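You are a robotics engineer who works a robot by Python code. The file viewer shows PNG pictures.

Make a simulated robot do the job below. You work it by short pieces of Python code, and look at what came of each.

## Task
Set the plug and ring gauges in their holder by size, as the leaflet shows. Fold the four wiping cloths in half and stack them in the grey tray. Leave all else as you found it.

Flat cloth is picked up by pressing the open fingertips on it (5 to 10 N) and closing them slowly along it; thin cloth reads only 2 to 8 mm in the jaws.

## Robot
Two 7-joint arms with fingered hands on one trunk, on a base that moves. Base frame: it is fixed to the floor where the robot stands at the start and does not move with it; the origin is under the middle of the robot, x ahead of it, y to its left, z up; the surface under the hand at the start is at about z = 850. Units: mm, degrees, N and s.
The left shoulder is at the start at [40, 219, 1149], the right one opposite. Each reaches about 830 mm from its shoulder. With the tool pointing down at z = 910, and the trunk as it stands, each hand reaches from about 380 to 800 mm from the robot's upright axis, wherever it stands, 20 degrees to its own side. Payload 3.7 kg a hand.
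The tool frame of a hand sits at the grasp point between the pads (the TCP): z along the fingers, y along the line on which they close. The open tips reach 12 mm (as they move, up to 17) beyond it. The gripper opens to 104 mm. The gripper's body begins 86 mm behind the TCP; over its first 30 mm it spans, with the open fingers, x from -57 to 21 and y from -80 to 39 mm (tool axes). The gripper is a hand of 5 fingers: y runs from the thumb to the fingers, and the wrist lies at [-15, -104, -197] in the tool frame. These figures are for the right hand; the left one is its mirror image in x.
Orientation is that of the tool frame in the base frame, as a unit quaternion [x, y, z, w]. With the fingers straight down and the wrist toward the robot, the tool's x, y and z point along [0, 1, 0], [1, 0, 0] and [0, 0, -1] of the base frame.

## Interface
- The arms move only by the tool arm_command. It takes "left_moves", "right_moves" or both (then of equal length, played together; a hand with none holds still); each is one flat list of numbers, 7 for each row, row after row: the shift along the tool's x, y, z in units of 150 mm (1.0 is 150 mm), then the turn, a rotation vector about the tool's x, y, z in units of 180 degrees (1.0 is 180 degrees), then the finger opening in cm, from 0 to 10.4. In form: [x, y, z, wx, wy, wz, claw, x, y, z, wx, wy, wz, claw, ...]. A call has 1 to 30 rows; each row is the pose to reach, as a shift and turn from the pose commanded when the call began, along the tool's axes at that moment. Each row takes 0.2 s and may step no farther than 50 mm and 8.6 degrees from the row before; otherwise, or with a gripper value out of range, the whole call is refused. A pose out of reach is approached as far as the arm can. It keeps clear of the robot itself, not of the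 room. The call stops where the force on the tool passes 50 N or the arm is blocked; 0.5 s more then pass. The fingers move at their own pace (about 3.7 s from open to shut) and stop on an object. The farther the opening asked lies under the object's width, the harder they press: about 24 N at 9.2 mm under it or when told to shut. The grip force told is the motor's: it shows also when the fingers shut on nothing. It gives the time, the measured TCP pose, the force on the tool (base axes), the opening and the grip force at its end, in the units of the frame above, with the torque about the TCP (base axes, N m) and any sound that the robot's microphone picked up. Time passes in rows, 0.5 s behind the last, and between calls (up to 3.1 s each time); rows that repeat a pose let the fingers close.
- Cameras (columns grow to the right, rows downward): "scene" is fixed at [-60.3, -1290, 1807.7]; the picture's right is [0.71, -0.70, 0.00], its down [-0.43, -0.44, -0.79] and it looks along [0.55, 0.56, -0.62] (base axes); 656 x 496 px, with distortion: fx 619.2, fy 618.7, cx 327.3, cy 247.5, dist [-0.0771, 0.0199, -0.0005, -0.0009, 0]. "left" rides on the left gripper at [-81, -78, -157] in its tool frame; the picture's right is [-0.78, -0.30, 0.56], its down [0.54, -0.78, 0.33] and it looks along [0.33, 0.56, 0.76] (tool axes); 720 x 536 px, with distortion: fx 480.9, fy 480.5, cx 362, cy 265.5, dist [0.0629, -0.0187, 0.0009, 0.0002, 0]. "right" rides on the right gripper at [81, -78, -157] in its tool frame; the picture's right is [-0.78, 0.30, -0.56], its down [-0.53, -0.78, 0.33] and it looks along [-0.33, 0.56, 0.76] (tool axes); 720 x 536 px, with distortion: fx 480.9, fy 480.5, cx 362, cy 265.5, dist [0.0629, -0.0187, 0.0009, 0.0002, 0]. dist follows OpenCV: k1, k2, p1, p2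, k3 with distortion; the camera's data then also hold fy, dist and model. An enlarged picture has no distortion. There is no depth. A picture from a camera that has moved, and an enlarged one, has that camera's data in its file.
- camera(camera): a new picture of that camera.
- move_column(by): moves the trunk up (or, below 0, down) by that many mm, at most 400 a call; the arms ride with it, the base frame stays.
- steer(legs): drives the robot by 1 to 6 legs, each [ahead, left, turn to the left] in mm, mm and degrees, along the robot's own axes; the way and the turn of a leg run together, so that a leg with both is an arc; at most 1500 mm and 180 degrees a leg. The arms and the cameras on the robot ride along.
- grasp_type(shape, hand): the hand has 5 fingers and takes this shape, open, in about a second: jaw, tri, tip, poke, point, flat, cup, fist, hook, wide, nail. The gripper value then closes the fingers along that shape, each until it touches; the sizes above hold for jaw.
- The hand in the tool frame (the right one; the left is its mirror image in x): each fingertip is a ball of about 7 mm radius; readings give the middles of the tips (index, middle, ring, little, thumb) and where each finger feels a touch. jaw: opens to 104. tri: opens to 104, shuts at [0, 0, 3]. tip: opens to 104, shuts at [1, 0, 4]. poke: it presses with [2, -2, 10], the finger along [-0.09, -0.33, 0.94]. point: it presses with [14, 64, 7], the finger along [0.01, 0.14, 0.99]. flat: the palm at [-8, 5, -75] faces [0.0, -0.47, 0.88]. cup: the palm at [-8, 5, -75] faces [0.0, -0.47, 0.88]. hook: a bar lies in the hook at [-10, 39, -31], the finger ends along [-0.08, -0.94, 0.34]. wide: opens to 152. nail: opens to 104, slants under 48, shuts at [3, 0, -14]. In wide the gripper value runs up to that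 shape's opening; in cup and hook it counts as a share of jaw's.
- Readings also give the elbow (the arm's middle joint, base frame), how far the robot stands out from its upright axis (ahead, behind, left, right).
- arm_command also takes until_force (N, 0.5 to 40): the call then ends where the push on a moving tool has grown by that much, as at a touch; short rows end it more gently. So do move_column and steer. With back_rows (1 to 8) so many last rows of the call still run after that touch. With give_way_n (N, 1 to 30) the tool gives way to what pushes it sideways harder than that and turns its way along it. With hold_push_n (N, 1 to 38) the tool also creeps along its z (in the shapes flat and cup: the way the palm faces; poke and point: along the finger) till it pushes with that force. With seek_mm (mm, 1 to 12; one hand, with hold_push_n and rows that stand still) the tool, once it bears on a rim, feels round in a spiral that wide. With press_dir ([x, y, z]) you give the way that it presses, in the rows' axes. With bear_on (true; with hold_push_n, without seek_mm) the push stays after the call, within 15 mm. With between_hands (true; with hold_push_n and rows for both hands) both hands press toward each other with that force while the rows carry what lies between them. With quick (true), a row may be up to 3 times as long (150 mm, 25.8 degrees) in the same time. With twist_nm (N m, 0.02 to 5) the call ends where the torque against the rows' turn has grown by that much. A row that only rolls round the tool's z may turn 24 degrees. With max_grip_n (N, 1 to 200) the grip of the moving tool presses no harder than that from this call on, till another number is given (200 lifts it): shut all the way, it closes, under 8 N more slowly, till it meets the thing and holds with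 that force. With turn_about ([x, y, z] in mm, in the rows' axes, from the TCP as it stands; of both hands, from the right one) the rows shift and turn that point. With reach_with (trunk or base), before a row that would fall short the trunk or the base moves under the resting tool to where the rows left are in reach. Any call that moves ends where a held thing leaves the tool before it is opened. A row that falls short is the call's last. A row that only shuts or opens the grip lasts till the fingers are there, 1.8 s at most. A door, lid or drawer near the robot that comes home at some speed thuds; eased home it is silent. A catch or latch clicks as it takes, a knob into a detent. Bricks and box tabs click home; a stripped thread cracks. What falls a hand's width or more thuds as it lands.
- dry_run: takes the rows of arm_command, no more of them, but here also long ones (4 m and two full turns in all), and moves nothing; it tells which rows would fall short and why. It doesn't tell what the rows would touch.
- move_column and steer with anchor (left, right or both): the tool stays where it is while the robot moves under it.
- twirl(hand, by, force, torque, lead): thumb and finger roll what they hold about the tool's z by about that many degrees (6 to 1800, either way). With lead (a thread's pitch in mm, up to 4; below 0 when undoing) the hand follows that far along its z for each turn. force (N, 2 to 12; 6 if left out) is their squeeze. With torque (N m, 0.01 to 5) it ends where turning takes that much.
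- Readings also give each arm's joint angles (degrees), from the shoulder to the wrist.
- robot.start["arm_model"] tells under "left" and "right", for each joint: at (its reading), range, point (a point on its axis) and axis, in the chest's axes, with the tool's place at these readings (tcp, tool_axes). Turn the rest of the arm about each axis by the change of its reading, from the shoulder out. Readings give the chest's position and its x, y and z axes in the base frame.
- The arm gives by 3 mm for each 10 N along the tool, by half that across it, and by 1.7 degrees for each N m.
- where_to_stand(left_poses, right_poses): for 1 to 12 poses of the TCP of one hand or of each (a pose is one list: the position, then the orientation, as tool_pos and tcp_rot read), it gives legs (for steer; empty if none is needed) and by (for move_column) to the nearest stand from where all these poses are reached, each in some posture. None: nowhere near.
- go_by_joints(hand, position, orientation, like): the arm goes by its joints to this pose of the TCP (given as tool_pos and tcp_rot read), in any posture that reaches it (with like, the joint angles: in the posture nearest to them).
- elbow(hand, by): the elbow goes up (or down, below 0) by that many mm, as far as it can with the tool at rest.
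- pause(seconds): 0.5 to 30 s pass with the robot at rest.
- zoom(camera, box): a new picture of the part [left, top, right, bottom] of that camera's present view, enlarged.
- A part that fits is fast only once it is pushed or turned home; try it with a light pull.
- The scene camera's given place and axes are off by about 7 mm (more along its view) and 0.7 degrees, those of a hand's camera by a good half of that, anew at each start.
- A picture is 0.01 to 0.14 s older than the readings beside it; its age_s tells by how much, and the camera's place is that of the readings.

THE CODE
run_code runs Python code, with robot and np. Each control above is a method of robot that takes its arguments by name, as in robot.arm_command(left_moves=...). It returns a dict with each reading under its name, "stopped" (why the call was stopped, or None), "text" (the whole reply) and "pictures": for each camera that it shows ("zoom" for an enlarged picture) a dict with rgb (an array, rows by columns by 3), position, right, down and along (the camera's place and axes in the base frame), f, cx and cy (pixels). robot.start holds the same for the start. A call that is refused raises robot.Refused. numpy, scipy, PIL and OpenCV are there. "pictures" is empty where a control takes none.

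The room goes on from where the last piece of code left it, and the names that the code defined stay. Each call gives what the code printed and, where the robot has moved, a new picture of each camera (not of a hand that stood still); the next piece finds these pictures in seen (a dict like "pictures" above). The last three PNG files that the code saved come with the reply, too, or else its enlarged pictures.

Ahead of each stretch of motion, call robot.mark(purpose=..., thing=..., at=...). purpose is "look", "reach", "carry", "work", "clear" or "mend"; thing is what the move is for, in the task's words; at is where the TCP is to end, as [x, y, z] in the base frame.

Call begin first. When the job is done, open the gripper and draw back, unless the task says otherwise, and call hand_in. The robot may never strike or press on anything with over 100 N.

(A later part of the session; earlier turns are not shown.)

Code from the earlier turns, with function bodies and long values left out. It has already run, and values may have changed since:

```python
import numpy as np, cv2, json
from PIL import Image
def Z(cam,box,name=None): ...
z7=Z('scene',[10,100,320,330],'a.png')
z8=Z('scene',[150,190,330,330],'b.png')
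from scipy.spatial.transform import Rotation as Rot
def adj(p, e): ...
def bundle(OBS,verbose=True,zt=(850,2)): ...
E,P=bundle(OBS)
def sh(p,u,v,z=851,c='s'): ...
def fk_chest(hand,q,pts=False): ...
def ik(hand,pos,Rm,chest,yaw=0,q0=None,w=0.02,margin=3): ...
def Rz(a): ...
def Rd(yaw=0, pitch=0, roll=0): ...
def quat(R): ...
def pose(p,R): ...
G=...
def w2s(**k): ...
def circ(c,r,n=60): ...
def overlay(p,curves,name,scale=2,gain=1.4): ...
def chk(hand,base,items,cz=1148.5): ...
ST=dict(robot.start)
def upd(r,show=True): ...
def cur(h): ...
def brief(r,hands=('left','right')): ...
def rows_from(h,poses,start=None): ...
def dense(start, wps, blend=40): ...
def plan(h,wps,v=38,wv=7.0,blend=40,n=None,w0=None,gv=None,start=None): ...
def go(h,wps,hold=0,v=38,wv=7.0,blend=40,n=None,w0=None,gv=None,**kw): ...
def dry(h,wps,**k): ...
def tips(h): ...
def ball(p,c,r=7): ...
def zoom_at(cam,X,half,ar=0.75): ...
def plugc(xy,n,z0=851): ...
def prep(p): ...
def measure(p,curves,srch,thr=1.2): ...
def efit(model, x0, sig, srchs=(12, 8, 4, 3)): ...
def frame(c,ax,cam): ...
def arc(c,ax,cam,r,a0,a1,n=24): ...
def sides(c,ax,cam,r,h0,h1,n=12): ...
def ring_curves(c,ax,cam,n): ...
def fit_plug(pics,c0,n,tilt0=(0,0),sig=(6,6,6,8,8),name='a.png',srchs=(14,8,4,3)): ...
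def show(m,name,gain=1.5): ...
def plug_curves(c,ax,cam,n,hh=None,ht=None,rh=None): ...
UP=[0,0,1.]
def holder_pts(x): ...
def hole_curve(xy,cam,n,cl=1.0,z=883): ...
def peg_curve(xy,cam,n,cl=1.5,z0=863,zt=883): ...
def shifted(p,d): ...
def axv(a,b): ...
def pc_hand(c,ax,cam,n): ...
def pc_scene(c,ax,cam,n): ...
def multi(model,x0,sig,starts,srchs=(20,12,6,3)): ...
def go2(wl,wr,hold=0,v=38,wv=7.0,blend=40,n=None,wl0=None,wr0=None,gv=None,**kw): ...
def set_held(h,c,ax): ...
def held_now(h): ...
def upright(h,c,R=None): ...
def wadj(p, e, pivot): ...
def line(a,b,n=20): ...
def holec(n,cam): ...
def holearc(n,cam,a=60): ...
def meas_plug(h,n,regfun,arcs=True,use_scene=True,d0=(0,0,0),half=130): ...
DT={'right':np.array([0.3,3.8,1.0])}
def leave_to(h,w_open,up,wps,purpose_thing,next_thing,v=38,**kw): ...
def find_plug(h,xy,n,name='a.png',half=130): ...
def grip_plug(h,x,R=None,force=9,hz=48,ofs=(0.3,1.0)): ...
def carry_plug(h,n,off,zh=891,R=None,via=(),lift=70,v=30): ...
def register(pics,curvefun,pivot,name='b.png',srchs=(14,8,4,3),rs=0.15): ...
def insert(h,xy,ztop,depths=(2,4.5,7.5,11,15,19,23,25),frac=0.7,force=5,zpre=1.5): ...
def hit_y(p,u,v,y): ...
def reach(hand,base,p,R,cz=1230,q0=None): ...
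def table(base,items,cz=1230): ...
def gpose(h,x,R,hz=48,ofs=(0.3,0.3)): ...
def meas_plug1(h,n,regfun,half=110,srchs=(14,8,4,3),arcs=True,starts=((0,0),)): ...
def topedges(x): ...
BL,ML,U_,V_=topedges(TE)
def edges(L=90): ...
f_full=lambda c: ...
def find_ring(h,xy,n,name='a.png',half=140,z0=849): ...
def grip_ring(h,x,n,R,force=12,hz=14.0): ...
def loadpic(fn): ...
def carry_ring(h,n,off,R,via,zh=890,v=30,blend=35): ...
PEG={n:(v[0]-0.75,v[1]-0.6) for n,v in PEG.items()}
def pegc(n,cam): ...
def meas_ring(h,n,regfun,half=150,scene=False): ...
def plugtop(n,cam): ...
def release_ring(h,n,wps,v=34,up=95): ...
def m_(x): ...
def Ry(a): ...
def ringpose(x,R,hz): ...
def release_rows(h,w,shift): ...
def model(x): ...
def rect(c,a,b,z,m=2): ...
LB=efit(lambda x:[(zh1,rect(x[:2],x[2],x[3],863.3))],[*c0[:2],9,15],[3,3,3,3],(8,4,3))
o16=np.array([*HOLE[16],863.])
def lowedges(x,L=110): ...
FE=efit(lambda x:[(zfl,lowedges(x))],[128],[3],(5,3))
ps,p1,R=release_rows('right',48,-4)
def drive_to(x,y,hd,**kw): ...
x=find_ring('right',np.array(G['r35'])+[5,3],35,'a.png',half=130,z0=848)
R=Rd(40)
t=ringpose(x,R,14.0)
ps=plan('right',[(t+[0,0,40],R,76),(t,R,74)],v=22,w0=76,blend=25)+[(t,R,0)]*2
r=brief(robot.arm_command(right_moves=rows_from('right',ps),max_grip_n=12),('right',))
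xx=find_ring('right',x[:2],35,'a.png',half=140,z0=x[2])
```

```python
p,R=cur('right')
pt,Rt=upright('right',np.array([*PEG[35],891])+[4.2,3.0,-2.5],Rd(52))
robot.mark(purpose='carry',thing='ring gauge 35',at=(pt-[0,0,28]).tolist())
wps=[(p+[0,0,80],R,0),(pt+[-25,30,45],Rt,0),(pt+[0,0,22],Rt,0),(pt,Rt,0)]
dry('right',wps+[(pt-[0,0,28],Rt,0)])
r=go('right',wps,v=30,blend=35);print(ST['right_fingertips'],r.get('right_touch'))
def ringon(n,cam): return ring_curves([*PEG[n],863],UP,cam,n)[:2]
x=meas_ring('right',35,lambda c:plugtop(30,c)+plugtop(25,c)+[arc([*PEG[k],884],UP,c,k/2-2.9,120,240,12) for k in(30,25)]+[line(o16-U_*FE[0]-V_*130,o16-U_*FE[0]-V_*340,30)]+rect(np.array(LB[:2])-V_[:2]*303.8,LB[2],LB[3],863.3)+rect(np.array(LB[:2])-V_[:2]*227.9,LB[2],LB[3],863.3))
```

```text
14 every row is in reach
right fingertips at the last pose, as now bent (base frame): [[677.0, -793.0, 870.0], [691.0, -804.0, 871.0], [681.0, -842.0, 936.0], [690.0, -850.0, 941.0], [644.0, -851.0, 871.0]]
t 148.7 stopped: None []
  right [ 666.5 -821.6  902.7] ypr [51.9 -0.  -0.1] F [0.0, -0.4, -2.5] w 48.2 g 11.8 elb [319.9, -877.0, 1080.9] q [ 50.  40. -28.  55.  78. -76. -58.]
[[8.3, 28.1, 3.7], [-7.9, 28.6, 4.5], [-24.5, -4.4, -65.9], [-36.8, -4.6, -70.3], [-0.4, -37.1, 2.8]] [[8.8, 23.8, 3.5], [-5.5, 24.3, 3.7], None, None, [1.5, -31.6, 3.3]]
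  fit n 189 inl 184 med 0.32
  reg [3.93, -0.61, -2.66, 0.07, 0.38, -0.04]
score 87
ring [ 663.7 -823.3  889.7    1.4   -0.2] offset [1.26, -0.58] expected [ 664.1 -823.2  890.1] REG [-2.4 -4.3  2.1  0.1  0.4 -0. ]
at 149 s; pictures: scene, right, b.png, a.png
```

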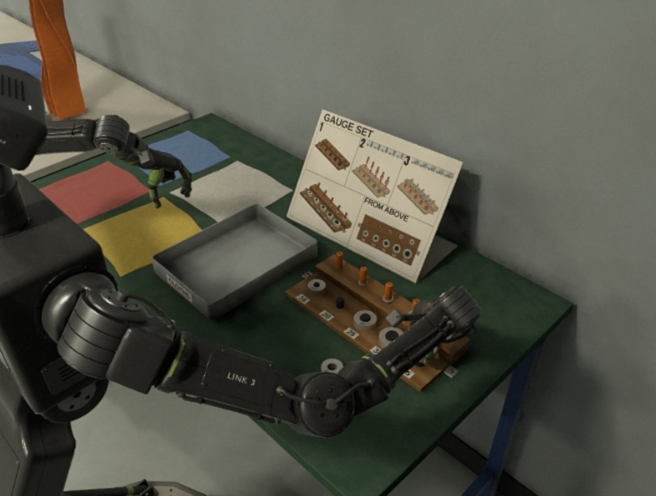

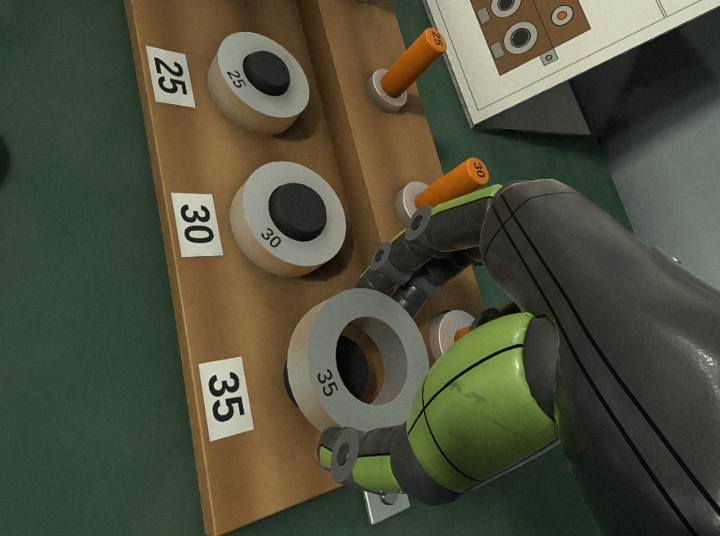

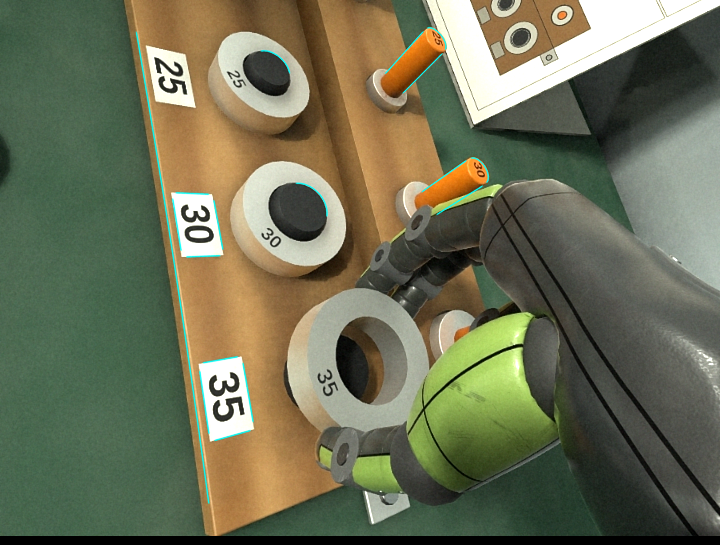

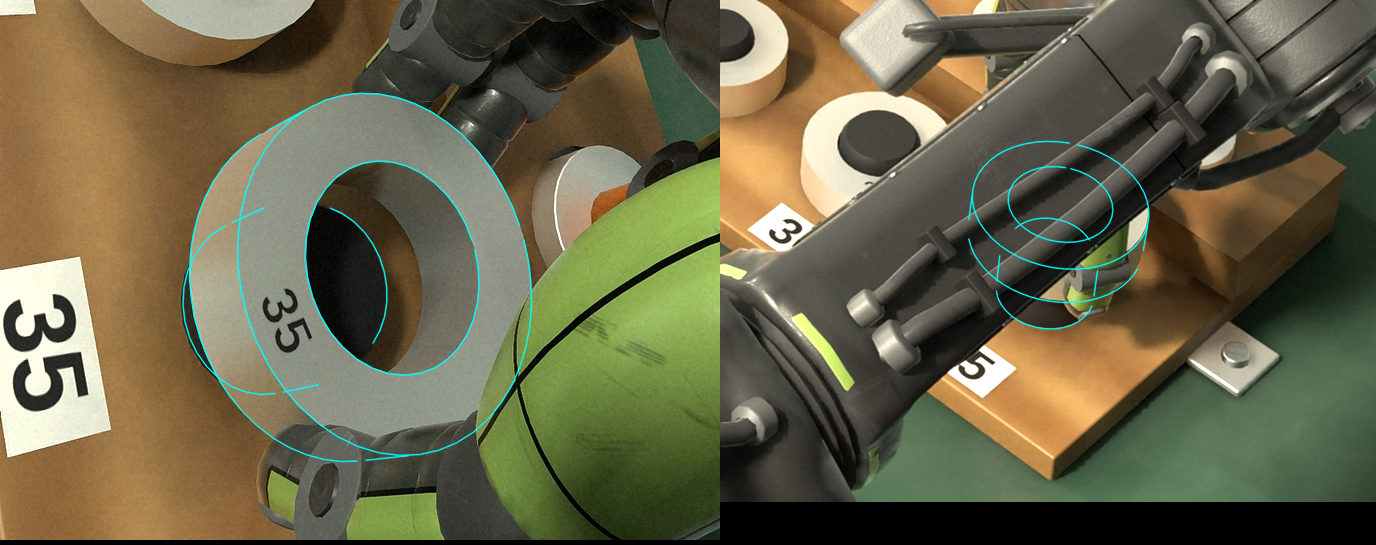

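```python
sa=insert('right',PEG[35],884,depths=(2,4.5,7.5,11,15,19,22,24),force=5,frac=0.5)
```

```text
t 151.4 stopped: None []
  right [ 664.6 -821.1  875.4] ypr [52.1 -0.6 -0.8] F [-2.5, 0.3, 0.6] w 47.9 g 12.0 elb [317.0, -872.0, 1071.2] q [ 48.  39. -27.  53.  78. -73. -62.]
foot [ 662.  -822.8  862.4] [[8.3, 28.1, 3.7], [-8.1, 27.6, 4.3], [-24.5, -4.4, -65.9], [-36.8, -4.6, -70.3], [-0.4, -37.1, 2.8]] [[9.4, 24.3, 3.7], [-6.5, 24.3, 4.1], None, None, [0.9, -31.1, 3.5]]
at 151 s; pictures: scene, right, 277_zoom.png
```

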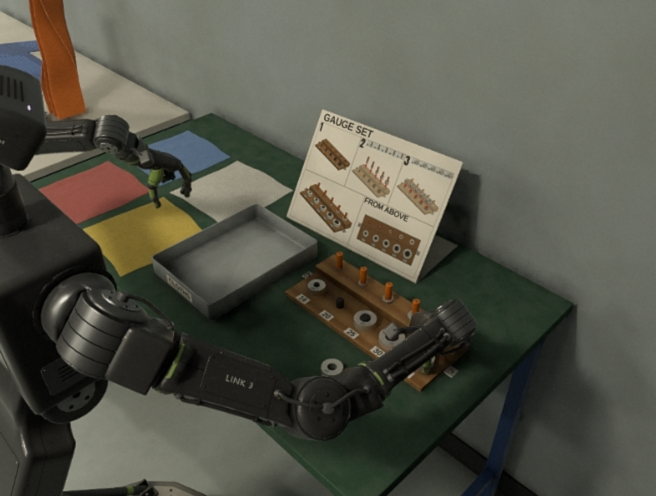

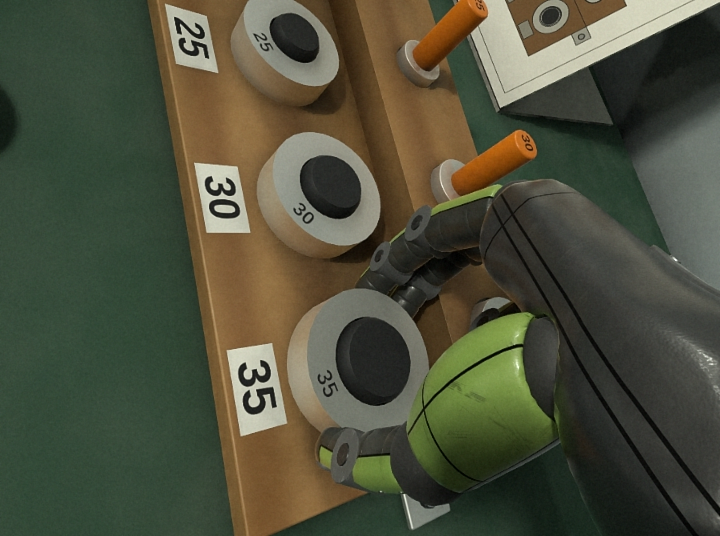

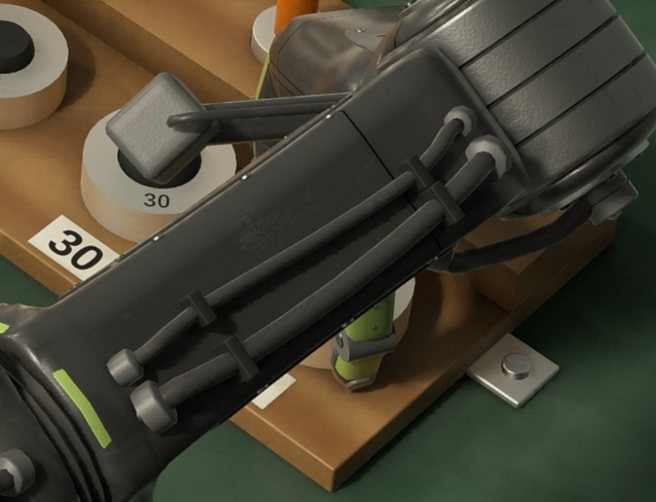

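```python
ps,p1,R=release_rows('right',60,-4.5)
robot.mark(purpose='clear',thing='ring gauge 35',at=(p1+[0,0,50]).tolist())
ps+=plan('right',[(p1+[-2,0,30],R,60),(p1+[-25,15,62],R,60)],v=24,w0=60,blend=20,start=(p1,R))
brief(robot.arm_command(right_moves=rows_from('right',ps)),('right',))
R=Rd(42);t=ringpose([527,-707.5,847.5],R,14)
robot.mark(purpose='reach',thing='ring gauge 20',at=t.tolist())
r=go('right',[(t+[10,-8,75],R,60),(t+[0,0,40],R,60)],v=30,w0=60)
x=find_ring('right',[527,-707.5],20,'a.png',half=130,z0=847.5)
```

```text
t 153.6 stopped: None []
  right [ 637.6 -809.1  938.6] ypr [51.8 -0.3 -0.8] F [0.1, -0.1, 0.3] w 58.5 g 0.1 elb [292.0, -899.9, 1079.0] q [ 45.  45. -25.  71.  78. -78. -48.]
t 155.6 stopped: None []
  right [ 523.9 -710.3  901.6] ypr [42.2 -0.1  0.4] F [0.1, 0.1, 0.8] w 58.5 g 0.1 elb [200.0, -928.0, 1046.8] q [ 19.  53. -23. 111.  65. -66. -12.]
score 106
ring at [ 526.6 -708.3  847.5] in tool [-1.  -0.6 53.1]
at 156 s; pictures: scene, right, a.png
```

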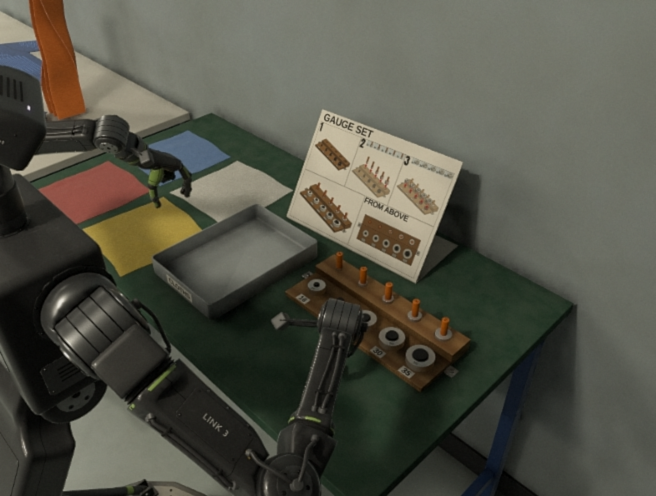

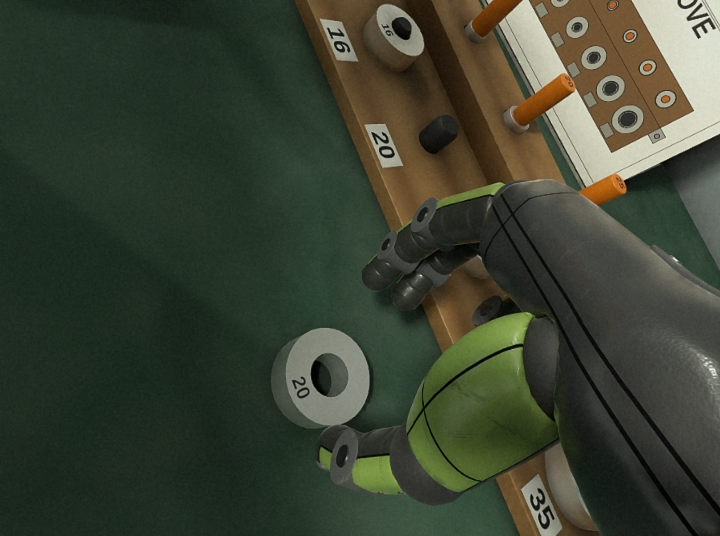

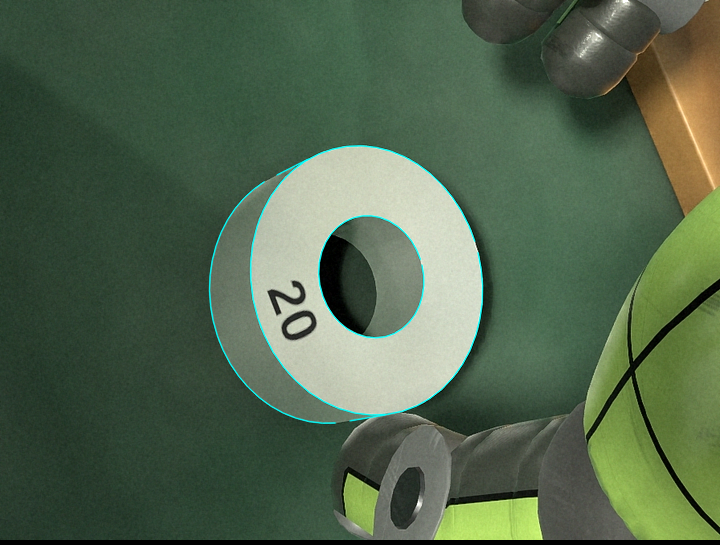

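```python
r=grip_ring('right',x,20,Rd(42),hz=14.5)
assert sum(t is not None for t in r['right_touch'])>=3
xx=find_ring('right',x[:2]+(Rd(42)@[0,-2,0])[:2],20,'c.png',half=140,z0=x[2]);set_held('right',xx,UP)
p,R=cur('right')
pt,Rt=upright('right',np.array([*PEG[20],891])+[4.0,3.3,-2.5],Rd(46))
robot.mark(purpose='carry',thing='ring gauge 20',at=(pt-[0,0,28]).tolist())
r=go('right',[(p+[0,0,72],R,0),(pt+[-8,-6,36],Rt,0),(pt,Rt,0)],v=28,blend=30);print(ST['right_fingertips'],r.get('right_touch'))
x=meas_ring('right',20,lambda c:plugtop(16,c)+[arc([*PEG[16],884],UP,c,8-2.9,120,240,12)]+lowedges(FE,160)+rect(np.array(LB[:2]),LB[2],LB[3],863.3)+rect(np.array(LB[:2])-V_[:2]*76,LB[2],LB[3],863.3))
```

```text
t 158.9 stopped: None []
  right [ 523.8 -710.1  862.4] ypr [42.2  0.2 -0.1] F [-1.2, -0.3, 1.6] w 35.8 g 12.4 elb [193.2, -920.2, 1035.0] q [ 16.  51. -25. 108.  62. -62. -15.]
[ 524.1 -710.6  862. ] [[9.7, 22.3, 4.2], [-9.3, 23.5, 4.2], [-24.0, -6.9, -61.9], [-36.3, -8.2, -66.8], [-0.8, -29.4, 3.1]] [[6.5, 17.9, 3.8], [-6.9, 18.5, 4.0], None, None, [0.5, -25.3, 4.0]]
score 94
ring at [ 526.3 -708.5  847.5] in tool [-0.8 -0.8 13.9]
t 162.4 stopped: None []
  right [ 666.4 -595.2  904. ] ypr [45.7  0.1 -0. ] F [-0.1, 0.4, -1.2] w 35.6 g 12.0 elb [342.1, -804.1, 1040.0] q [ 47.  25. -38.  78.  56. -70. -18.]
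[[9.7, 22.3, 4.2], [-9.3, 23.5, 4.2], [-24.4, -5.3, -64.6], [-37.9, -5.9, -70.1], [-0.8, -29.4, 3.1]] [[5.9, 18.4, 3.2], [-6.6, 17.3, 4.1], None, None, [0.0, -24.4, 2.2]]
  fit n 142 inl 139 med 0.30
  reg [-0.95, 1.37, 1.15, 0.09, 0.1, 0.18]
score 91
ring [ 665.8 -596.4  892.3    0.1    0.4] offset [2.05, -1.56] expected [ 665.4 -596.4  892.4] REG [-3.4 -2.9  3.3  0.1  0.1  0.2]
at 162 s; pictures: scene, right, c.png, b.png, a.png
```

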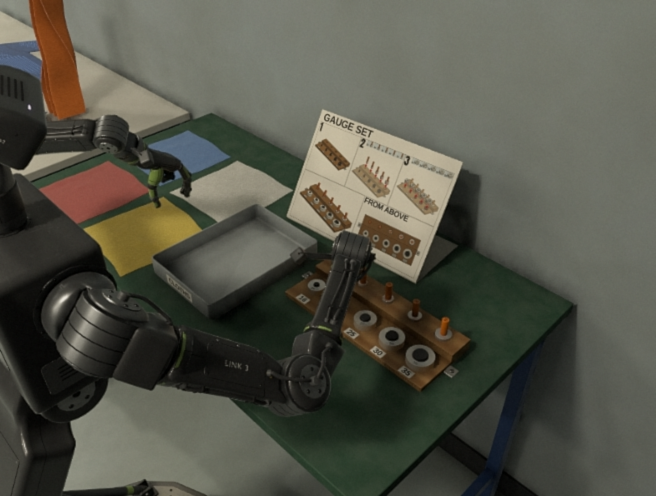

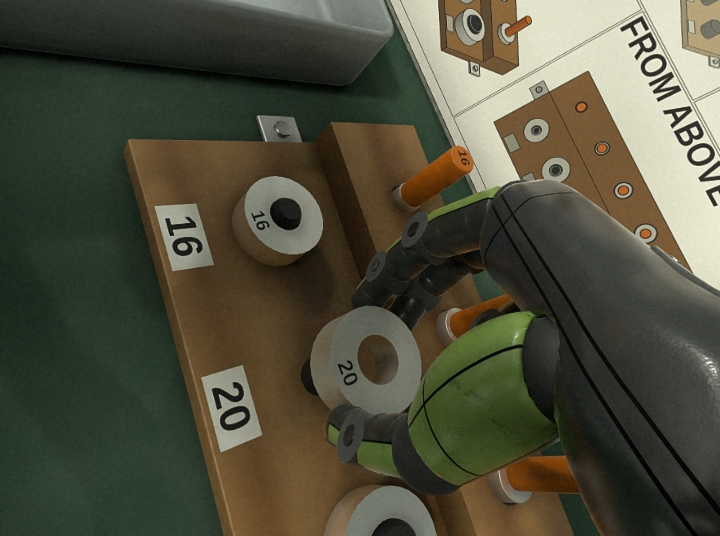

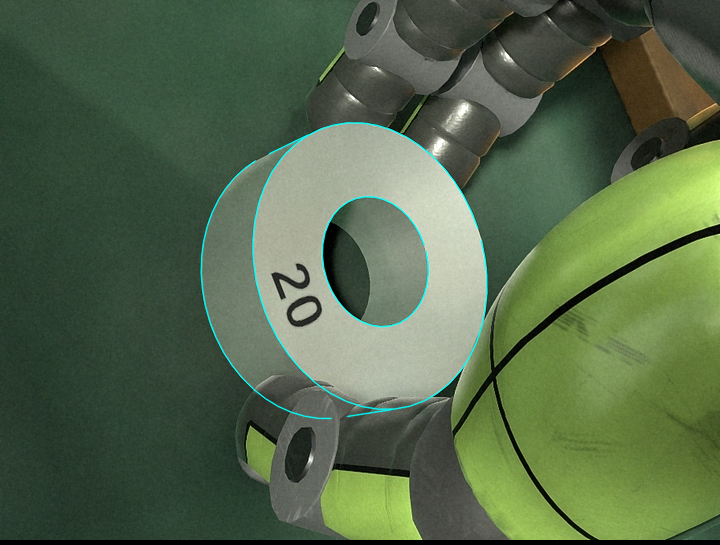

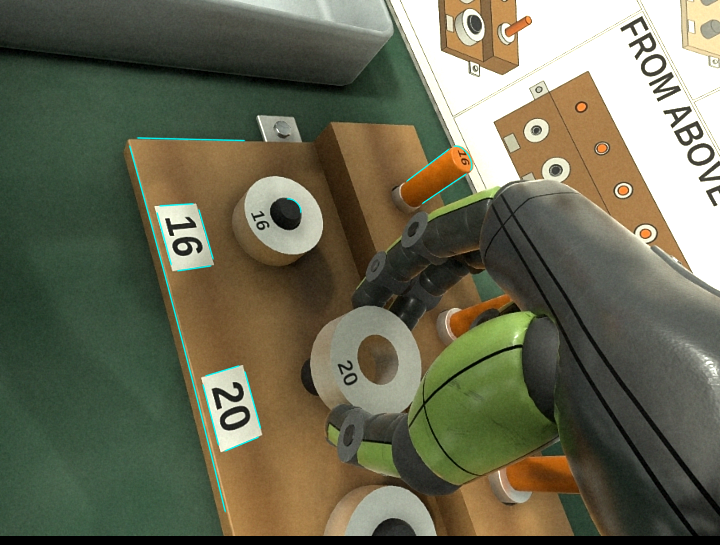

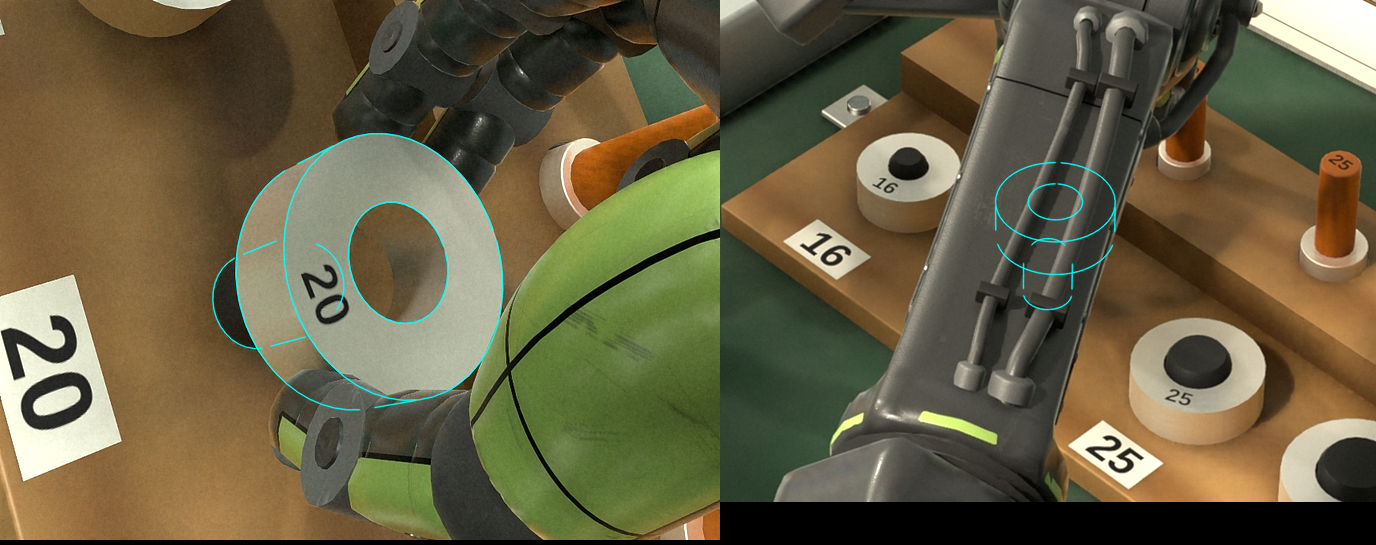

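```python
sa=insert('right',PEG[20],884,depths=(2,4.5,7.5,11,15,19,22,23.5),force=5,frac=0.3)
assert held_now('right')[0][2]<866
ps,p1,R=release_rows('right',51,-3)
robot.mark(purpose='clear',thing='ring gauge 20',at=[590,-590,1000])
ps+=plan('right',[(p1+[-2,0,45],R,51),([590,-590,1000],Rd(40),51)],v=30,w0=51,blend=25,start=(p1,R))
r=brief(robot.arm_command(right_moves=rows_from('right',ps)),('right',))
za=Z('scene',[275,240,480,395],'a.png');zb=Z('right',[240,0,720,360],'b.png')
```

```text
t 165.1 stopped: None []
  right [ 664.2 -593.3  874.3] ypr [45.7  0.1 -0. ] F [1.1, -2.2, 0.8] w 35.8 g 12.4 elb [336.0, -798.9, 1029.9] q [ 44.  24. -38.  76.  55. -66. -20.]
foot [ 663.6 -594.5  862.6] [[9.7, 22.3, 4.2], [-9.3, 23.5, 4.2], [-25.0, -3.8, -65.3], [-37.9, -5.9, -70.1], [1.1, -29.2, 3.2]] [[6.1, 18.2, 4.5], [-6.6, 17.7, 3.4], None, None, [0.9, -23.9, 3.5]]
t 168.4 stopped: None []
  right [ 589.2 -590.5  998.5] ypr [40.1 -0.4 -0.1] F [0.0, 0.0, -0.5] w 50.4 g 0.1 elb [326.3, -840.2, 1049.0] q [ 46.  32. -34. 106.  54. -85.   5.]
at 168 s; pictures: scene, right, a.png, b.png
```

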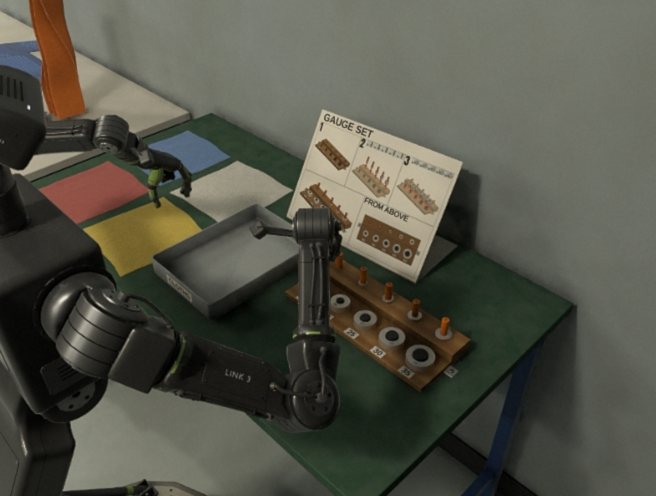

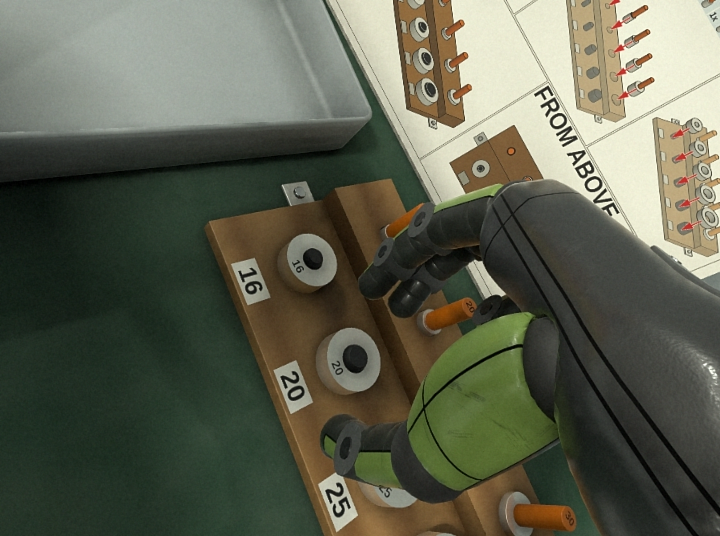

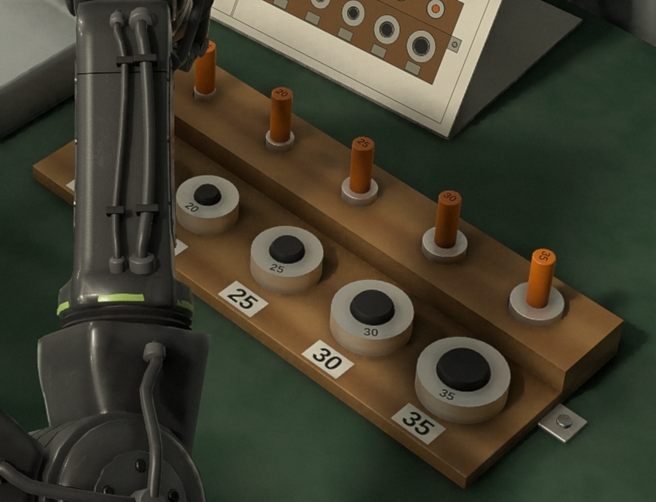

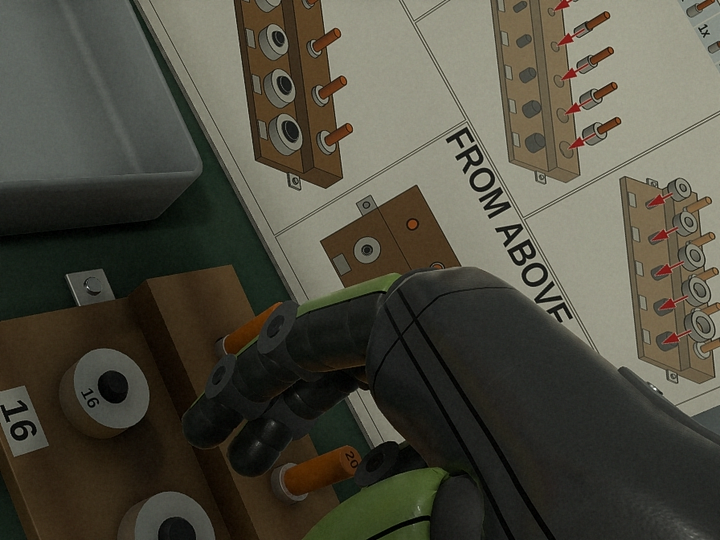

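```python
def ortho(p,xr,yr,z=852,res=1.0,gain=1.5,grid=50):
    xs=np.arange(xr[1],xr[0],-res);ys=np.arange(yr[1],yr[0],-res)
    Xg,Yg=np.meshgrid(xs,ys,indexing='ij');P3=np.stack([Xg.ravel(),Yg.ravel(),np.full(Xg.size,z)],1)
    d=P3-np.array(p['position']);zc=d@np.array(p['along']);xn=d@np.array(p['right'])/zc;yn=d@np.array(p['down'])/zc
    r2=xn**2+yn**2;k=np.array(p['dist']) if 'dist' in p else np.zeros(5)
    s=1+k[0]*r2+k[1]*r2**2;xd=xn*s+2*k[2]*xn*yn+k[3]*(r2+2*xn**2);yd=yn*s+k[2]*(r2+2*yn**2)+2*k[3]*xn*yn
    u=xd*p['f']+p['cx'];v=yd*p.get('fy',p['f'])+p['cy'];bad=(zc<10)|(r2>1.3);u[bad]=-9;v[bad]=-9
    im=cv2.remap(p['rgb'],u.reshape(Xg.shape).astype(np.float32),v.reshape(Xg.shape).astype(np.float32),cv2.INTER_LINEAR)
    im=np.clip(im*float(gain),0,255).astype(np.uint8)
    if grid:
        ov=im.copy()
        for gx in np.arange(np.ceil(xr[0]/grid)*grid,xr[1],grid):
            r=int(round((xr[1]-gx)/res));cv2.line(ov,(0,r),(im.shape[1],r),(255,255,255),1)
        for gy in np.arange(np.ceil(yr[0]/grid)*grid,yr[1],grid):
            c=int(round((yr[1]-gy)/res));cv2.line(ov,(c,0),(c,im.shape[0]),(255,255,255),1)
        im=cv2.addWeighted(im,0.75,ov,0.25,0)
        for gx in np.arange(np.ceil(xr[0]/grid)*grid,xr[1],grid): cv2.putText(im,'%d'%gx,(2,int((xr[1]-gx)/res)-2),0,0.38,(255,255,0),1,cv2.LINE_AA)
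        for gy in np.arange(np.ceil(yr[0]/grid)*grid,yr[1],grid): cv2.putText(im,'%d'%gy,(int((yr[1]-gy)/res)+2,11),0,0.38,(0,255,255),1,cv2.LINE_AA)
    return im
def save(im,n): Image.fromarray(im).save(n)
zA=adj(Z('scene',[60,160,250,300]),E['s'])
save(ortho(zA,(330,980),(-250,450),res=0.8),'a.png')
save(ortho(adj(z7,E['s']),(330,980),(-250,450),res=0.8),'b.png')
zT=adj(Z('scene',[145,195,325,325]),E['s'])
save(np.concatenate([ortho(zT,(400,800),(-470,-140),z=901,res=0.6),ortho(adj(z8,E['s']),(400,800),(-470,-140),z=854,res=0.6)],1),'c.png')
```

```text
at 168 s; pictures: a.png, b.png, c.png
```

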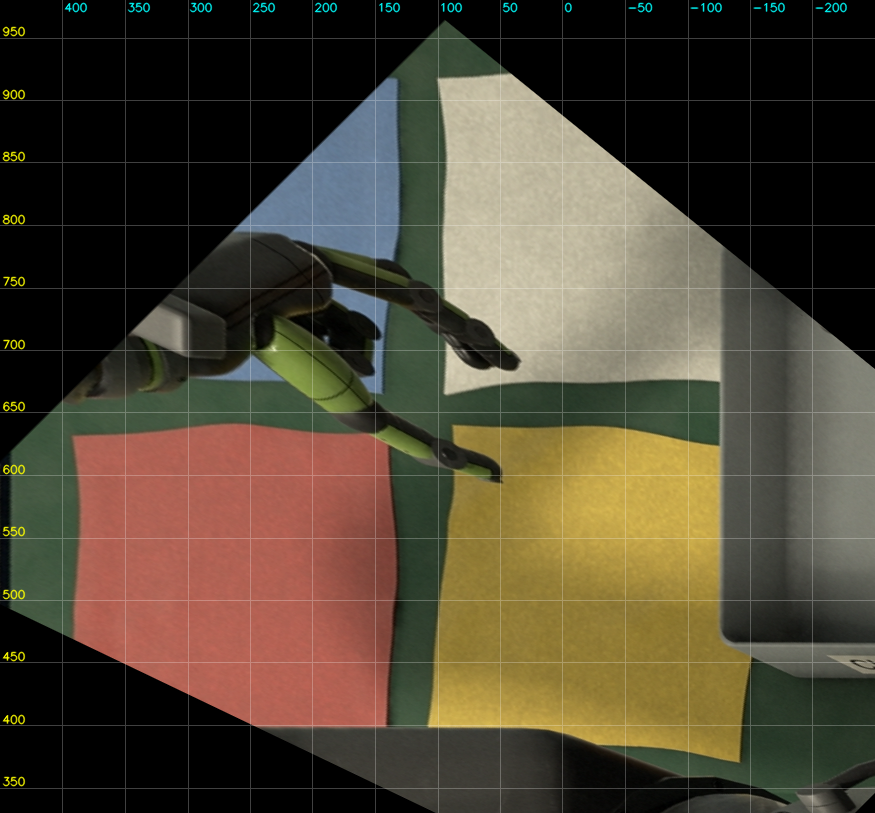

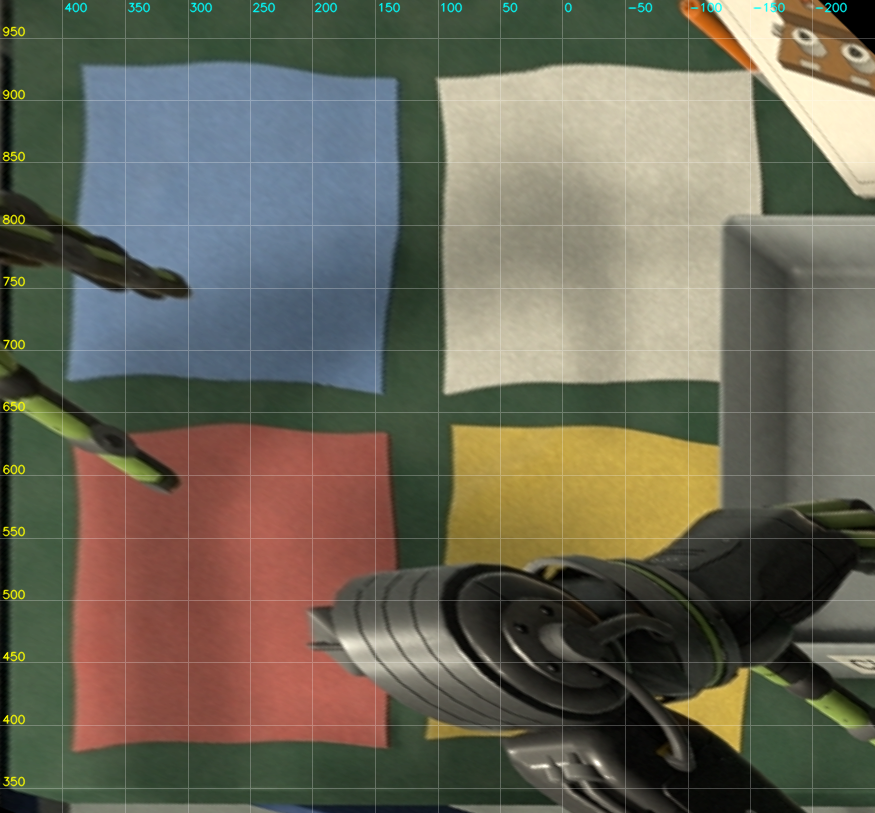

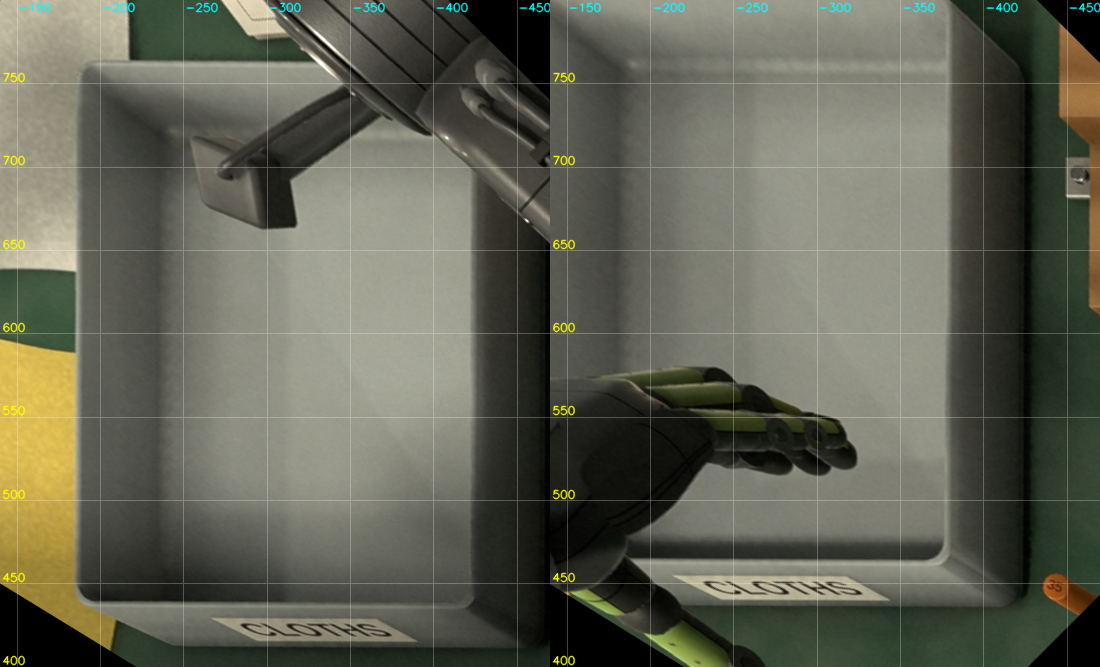

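```python
CL=dict(yellow=[(640,87),(621,-163),(389,108),(371,-142)],red=[(632,391),(634,140),(380,392),(383,140)],white=[(918,100),(922,-151),(665,94),(672,-156)],blue=[(927,384),(917,133),(676,395),(666,144)])
def midline(c,half=85,dx=4):
    c=np.array(c,float);f=(c[0]+c[1])/2;n=(c[2]+c[3])/2;u=(f-n)/np.linalg.norm(f-n);m=(f+n)/2+dx*u
    return m+half*u,m-half*u,np.degrees(np.arctan2(u[1],u[0]))
for k in CL: print(k,midline(CL[k]))
def Rx(a): return Rot.from_euler('x',a,degrees=True).as_matrix()
def seq(hand,base,poses,cz=1229,q=None):
    q=np.array(ST[hand+'_joint angles']) if q is None else q
    for n,p,R in poses:
        q,e,el=reach(hand,base,p,R,cz,q0=q);print('  ',hand,n,'err %.1f'%e,q.round(0),el.round(0))
    return q
f,n,a=midline(CL['yellow'])
for base in[(110,-170,0)]:
  for farhand in('right','left'):
    print(base,'far',farhand)
    for hand in('left','right'):
        P_=f if hand==farhand else n;X=685 if hand==farhand else 515;yw=-90 if hand=='left' else 90
        seq(hand,base,[('pinch',[*P_,861],Rd(yw+a)),('lift',[*P_,1035],Rd(yw+a)),('over',[X,-245,1035],Rd(yw)),('touch',[X,-255,975],Rd(yw)),('end',[X,-355,868],Rx(20)@Rd(yw))])
print(Rx(20)@Rd(90))
```

```text
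yellow (array([593.9, -34.9]), array([424.5, -20.7]), np.float64(-4.792034046931942))
red (array([596.2, 265.6]), array([426.3, 265.9]), np.float64(-0.11390796029311338))
white (array([883.2, -26.3]), array([713.3, -30. ]), np.float64(1.2527895265021143))
blue (array([885.4, 260.1]), array([715.6, 267.5]), np.float64(-2.509364739851702))
(110, -170, 0) far right
   left pinch err 0.0 [ 44.  60. -71. 119.  87. -54. -47.] [ 279.  317. 1108.]
   left lift err 0.0 [ 64.  63. -59. 129. 105. -71. -33.] [ 299.  327. 1168.]
   left over err 0.0 [ 75.  18. -72. 100.  86. -70. -13.] [ 451.  132. 1157.]
   left touch err 0.0 [ 70.  17. -76.  98.  80. -64. -15.] [ 444.  126. 1126.]
   left end err 0.0 [ 68. -15. -88.  59.  73. -69. -17.] [ 433.  -49. 1119.]
   right pinch err 0.0 [ 48.  -4. -52.  64.  57. -69. -40.] [ 396. -349. 1030.]
   right lift err 0.0 [ 63.  -5. -46.  74.  63. -87. -26.] [ 439. -347. 1099.]
   right over err 0.0 [ 67.  13. -35.  60.  75. -96. -57.] [ 446. -448. 1124.]
   right touch err 0.0 [ 61.  14. -36.  59.  74. -92. -62.] [ 433. -454. 1097.]
   right end err 0.0 [  57.   18.  -24.   27.   87.  -91. -101.] [ 416. -479. 1079.]
(110, -170, 0) far left
   left pinch err 0.0 [ 51.  35. -58.  79.  92. -73. -65.] [ 368.  221. 1068.]
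   left lift err 0.0 [ 67.  38. -54.  88.  99. -87. -50.] [ 395.  235. 1138.]
   left over err 0.0 [ 80.  -1. -62.  44.  90. -78. -51.] [ 466.   29. 1183.]
   left touch err 0.0 [ 75.  -3. -63.  40.  89. -73. -55.] [ 459.   17. 1156.]
   left end err 52.7 [ 74. -20. -90.  26.  90. -56. -47.] [ 432.  -76. 1150.]
   right pinch err 0.0 [ 35.   5. -66. 101.  43. -73. -11.] [ 343. -394.  976.]
   right lift err 0.0 [ 52.  -3. -55. 110.  55. -94.   3.] [ 410. -352. 1047.]
   right over err 0.0 [  47.   25.  -30.  111.   79. -101.  -28.] [ 376. -513. 1044.]
   right touch err 0.0 [ 39.  28. -31. 110.  75. -95. -36.] [ 344. -527. 1019.]
   right end err 0.0 [ 15.  33. -10.  92.  91. -88. -76.] [ 242. -558.  978.]
[[-1.   0.   0. ]
 [ 0.   0.9  0.3]
 [ 0.   0.3 -0.9]]
at 168 s; pictures: none, as the robot has not moved
```

```python
f,n,a=midline(CL['yellow'])
robot.mark(purpose='reach',thing='yellow wiping cloth',at=[float(f[0]),float(f[1]),861])
r=drive_to(105,-90,0)
wl=[([f[0]+2,f[1]+40,965],Rd(-85+a),40),([f[0]+2,f[1]+5,905],Rd(-90+a),40)]
wr=[([n[0]+5,n[1]-35,965],Rd(85+a),40),([n[0]+1,n[1],903],Rd(90+a),40)]
dry('left',wl);dry('right',wr)
zc_=Z('scene',[10,100,320,330])
```

```text
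t 171.5 stopped: None []
  left [ 553.8  207.3 1019.7] ypr [ 0.  -0.2  0. ] F [0.3, -0.2, 0.4] w 59.6 g 0.1 elb [238.1, 425.8, 1193.1] q [ 65.  74. -64. 125.  57. -71.  52.]
  right [ 614.1 -220.2  998.7] ypr [40.5 -0.3 -0.1] F [0.2, -0.2, -0.1] w 50.4 g 0.0 elb [352.0, -471.8, 1048.9] q [ 46.  32. -34. 106.  54. -85.   4.]
base [101.8, -91.2, 0.1] [105.3, -92.4, 1228.4]
17 every row is in reach
left fingertips at the last pose, as now bent (base frame): [[584.0, -67.0, 900.0], [602.0, -70.0, 901.0], [621.0, -27.0, 961.0], [632.0, -27.0, 967.0], [600.0, 5.0, 902.0]]
11 every row is in reach
right fingertips at the last pose, as now bent (base frame): [[419.0, 11.0, 899.0], [437.0, 11.0, 899.0], [450.0, -30.0, 958.0], [461.0, -32.0, 965.0], [423.0, -54.0, 900.0]]
at 171 s; pictures: scene, right, left, 306_zoom.png
```

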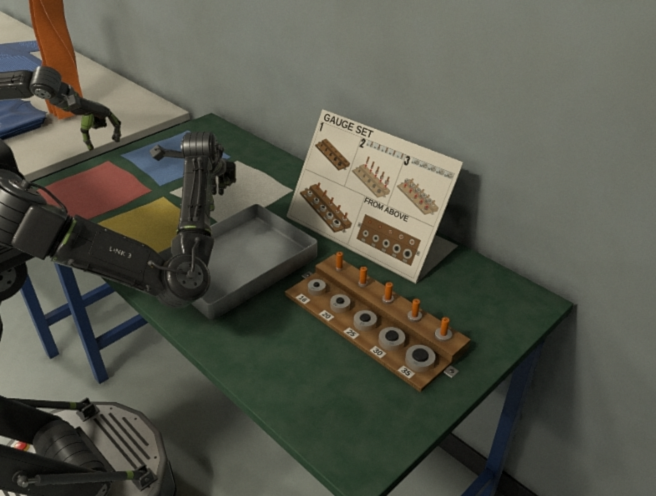

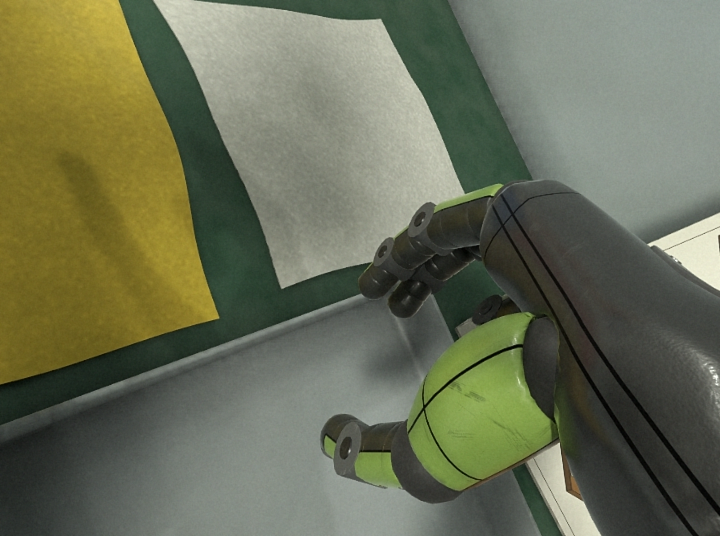

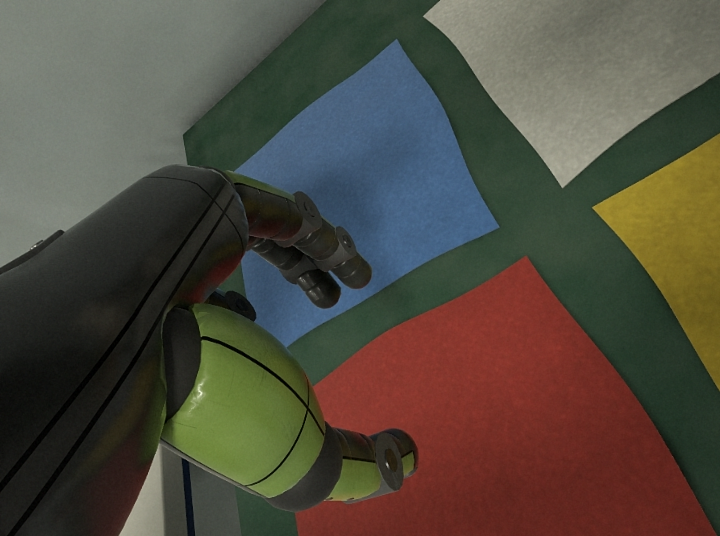

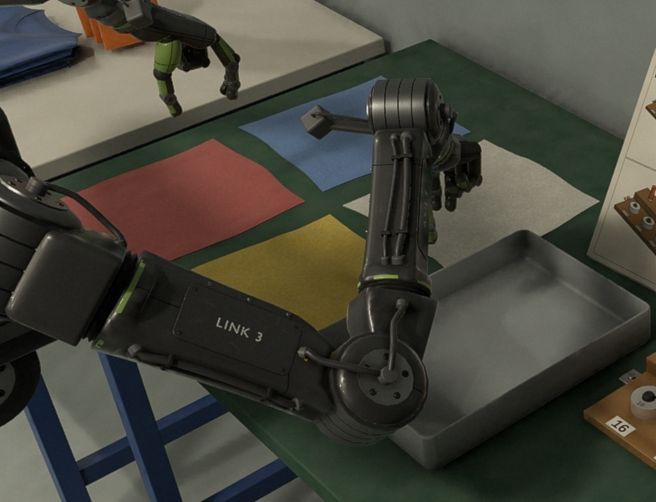

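```python
r=go2(wl,wr,v=32,blend=45)
def hcam(h): return adj(robot.camera(camera=h)['pictures'][h],E[h[0]])
def both_ortho(xr,yr,name,z=(852,849.5),res=0.7,marks=True):
    ims=[]
    for h,zz in zip(('left','right'),z):
        im=ortho(hcam(h),xr,yr,zz,res,gain=1.3)
        if marks:
            p,R=cur(h);t=p+R@DT[h];cv2.drawMarker(im,(int((yr[1]-t[1])/res),int((xr[1]-t[0])/res)),(255,0,255),cv2.MARKER_CROSS,14,1);print(h,'tcp in its camera world',t)
        ims.append(im)
    save(np.concatenate(ims,1),name)
both_ortho((350,700),(-210,150),'a.png')
```

```text
t 176.0 stopped: None []
  left [595.5 -31.7 904.6] ypr [-94.7   0.1  -0.1] F [-0.2, -0.4, 0.5] w 40.6 g 0.0 elb [399.0, 267.1, 1106.2] q [ 63.  30. -70.  80.  96. -68. -55.]
  right [425.1 -22.1 903.3] ypr [85.1  0.1  0.1] F [0.1, -0.3, 0.2] w 40.3 g 0.0 elb [339.1, -383.0, 987.9] q [ 37.  16. -59. 115.  51. -79. -11.]
left tcp in its camera world [592.8 -31.5 903.4]
right tcp in its camera world [425.1 -18.3 902.3]
at 176 s; pictures: scene, right, left, a.png
```

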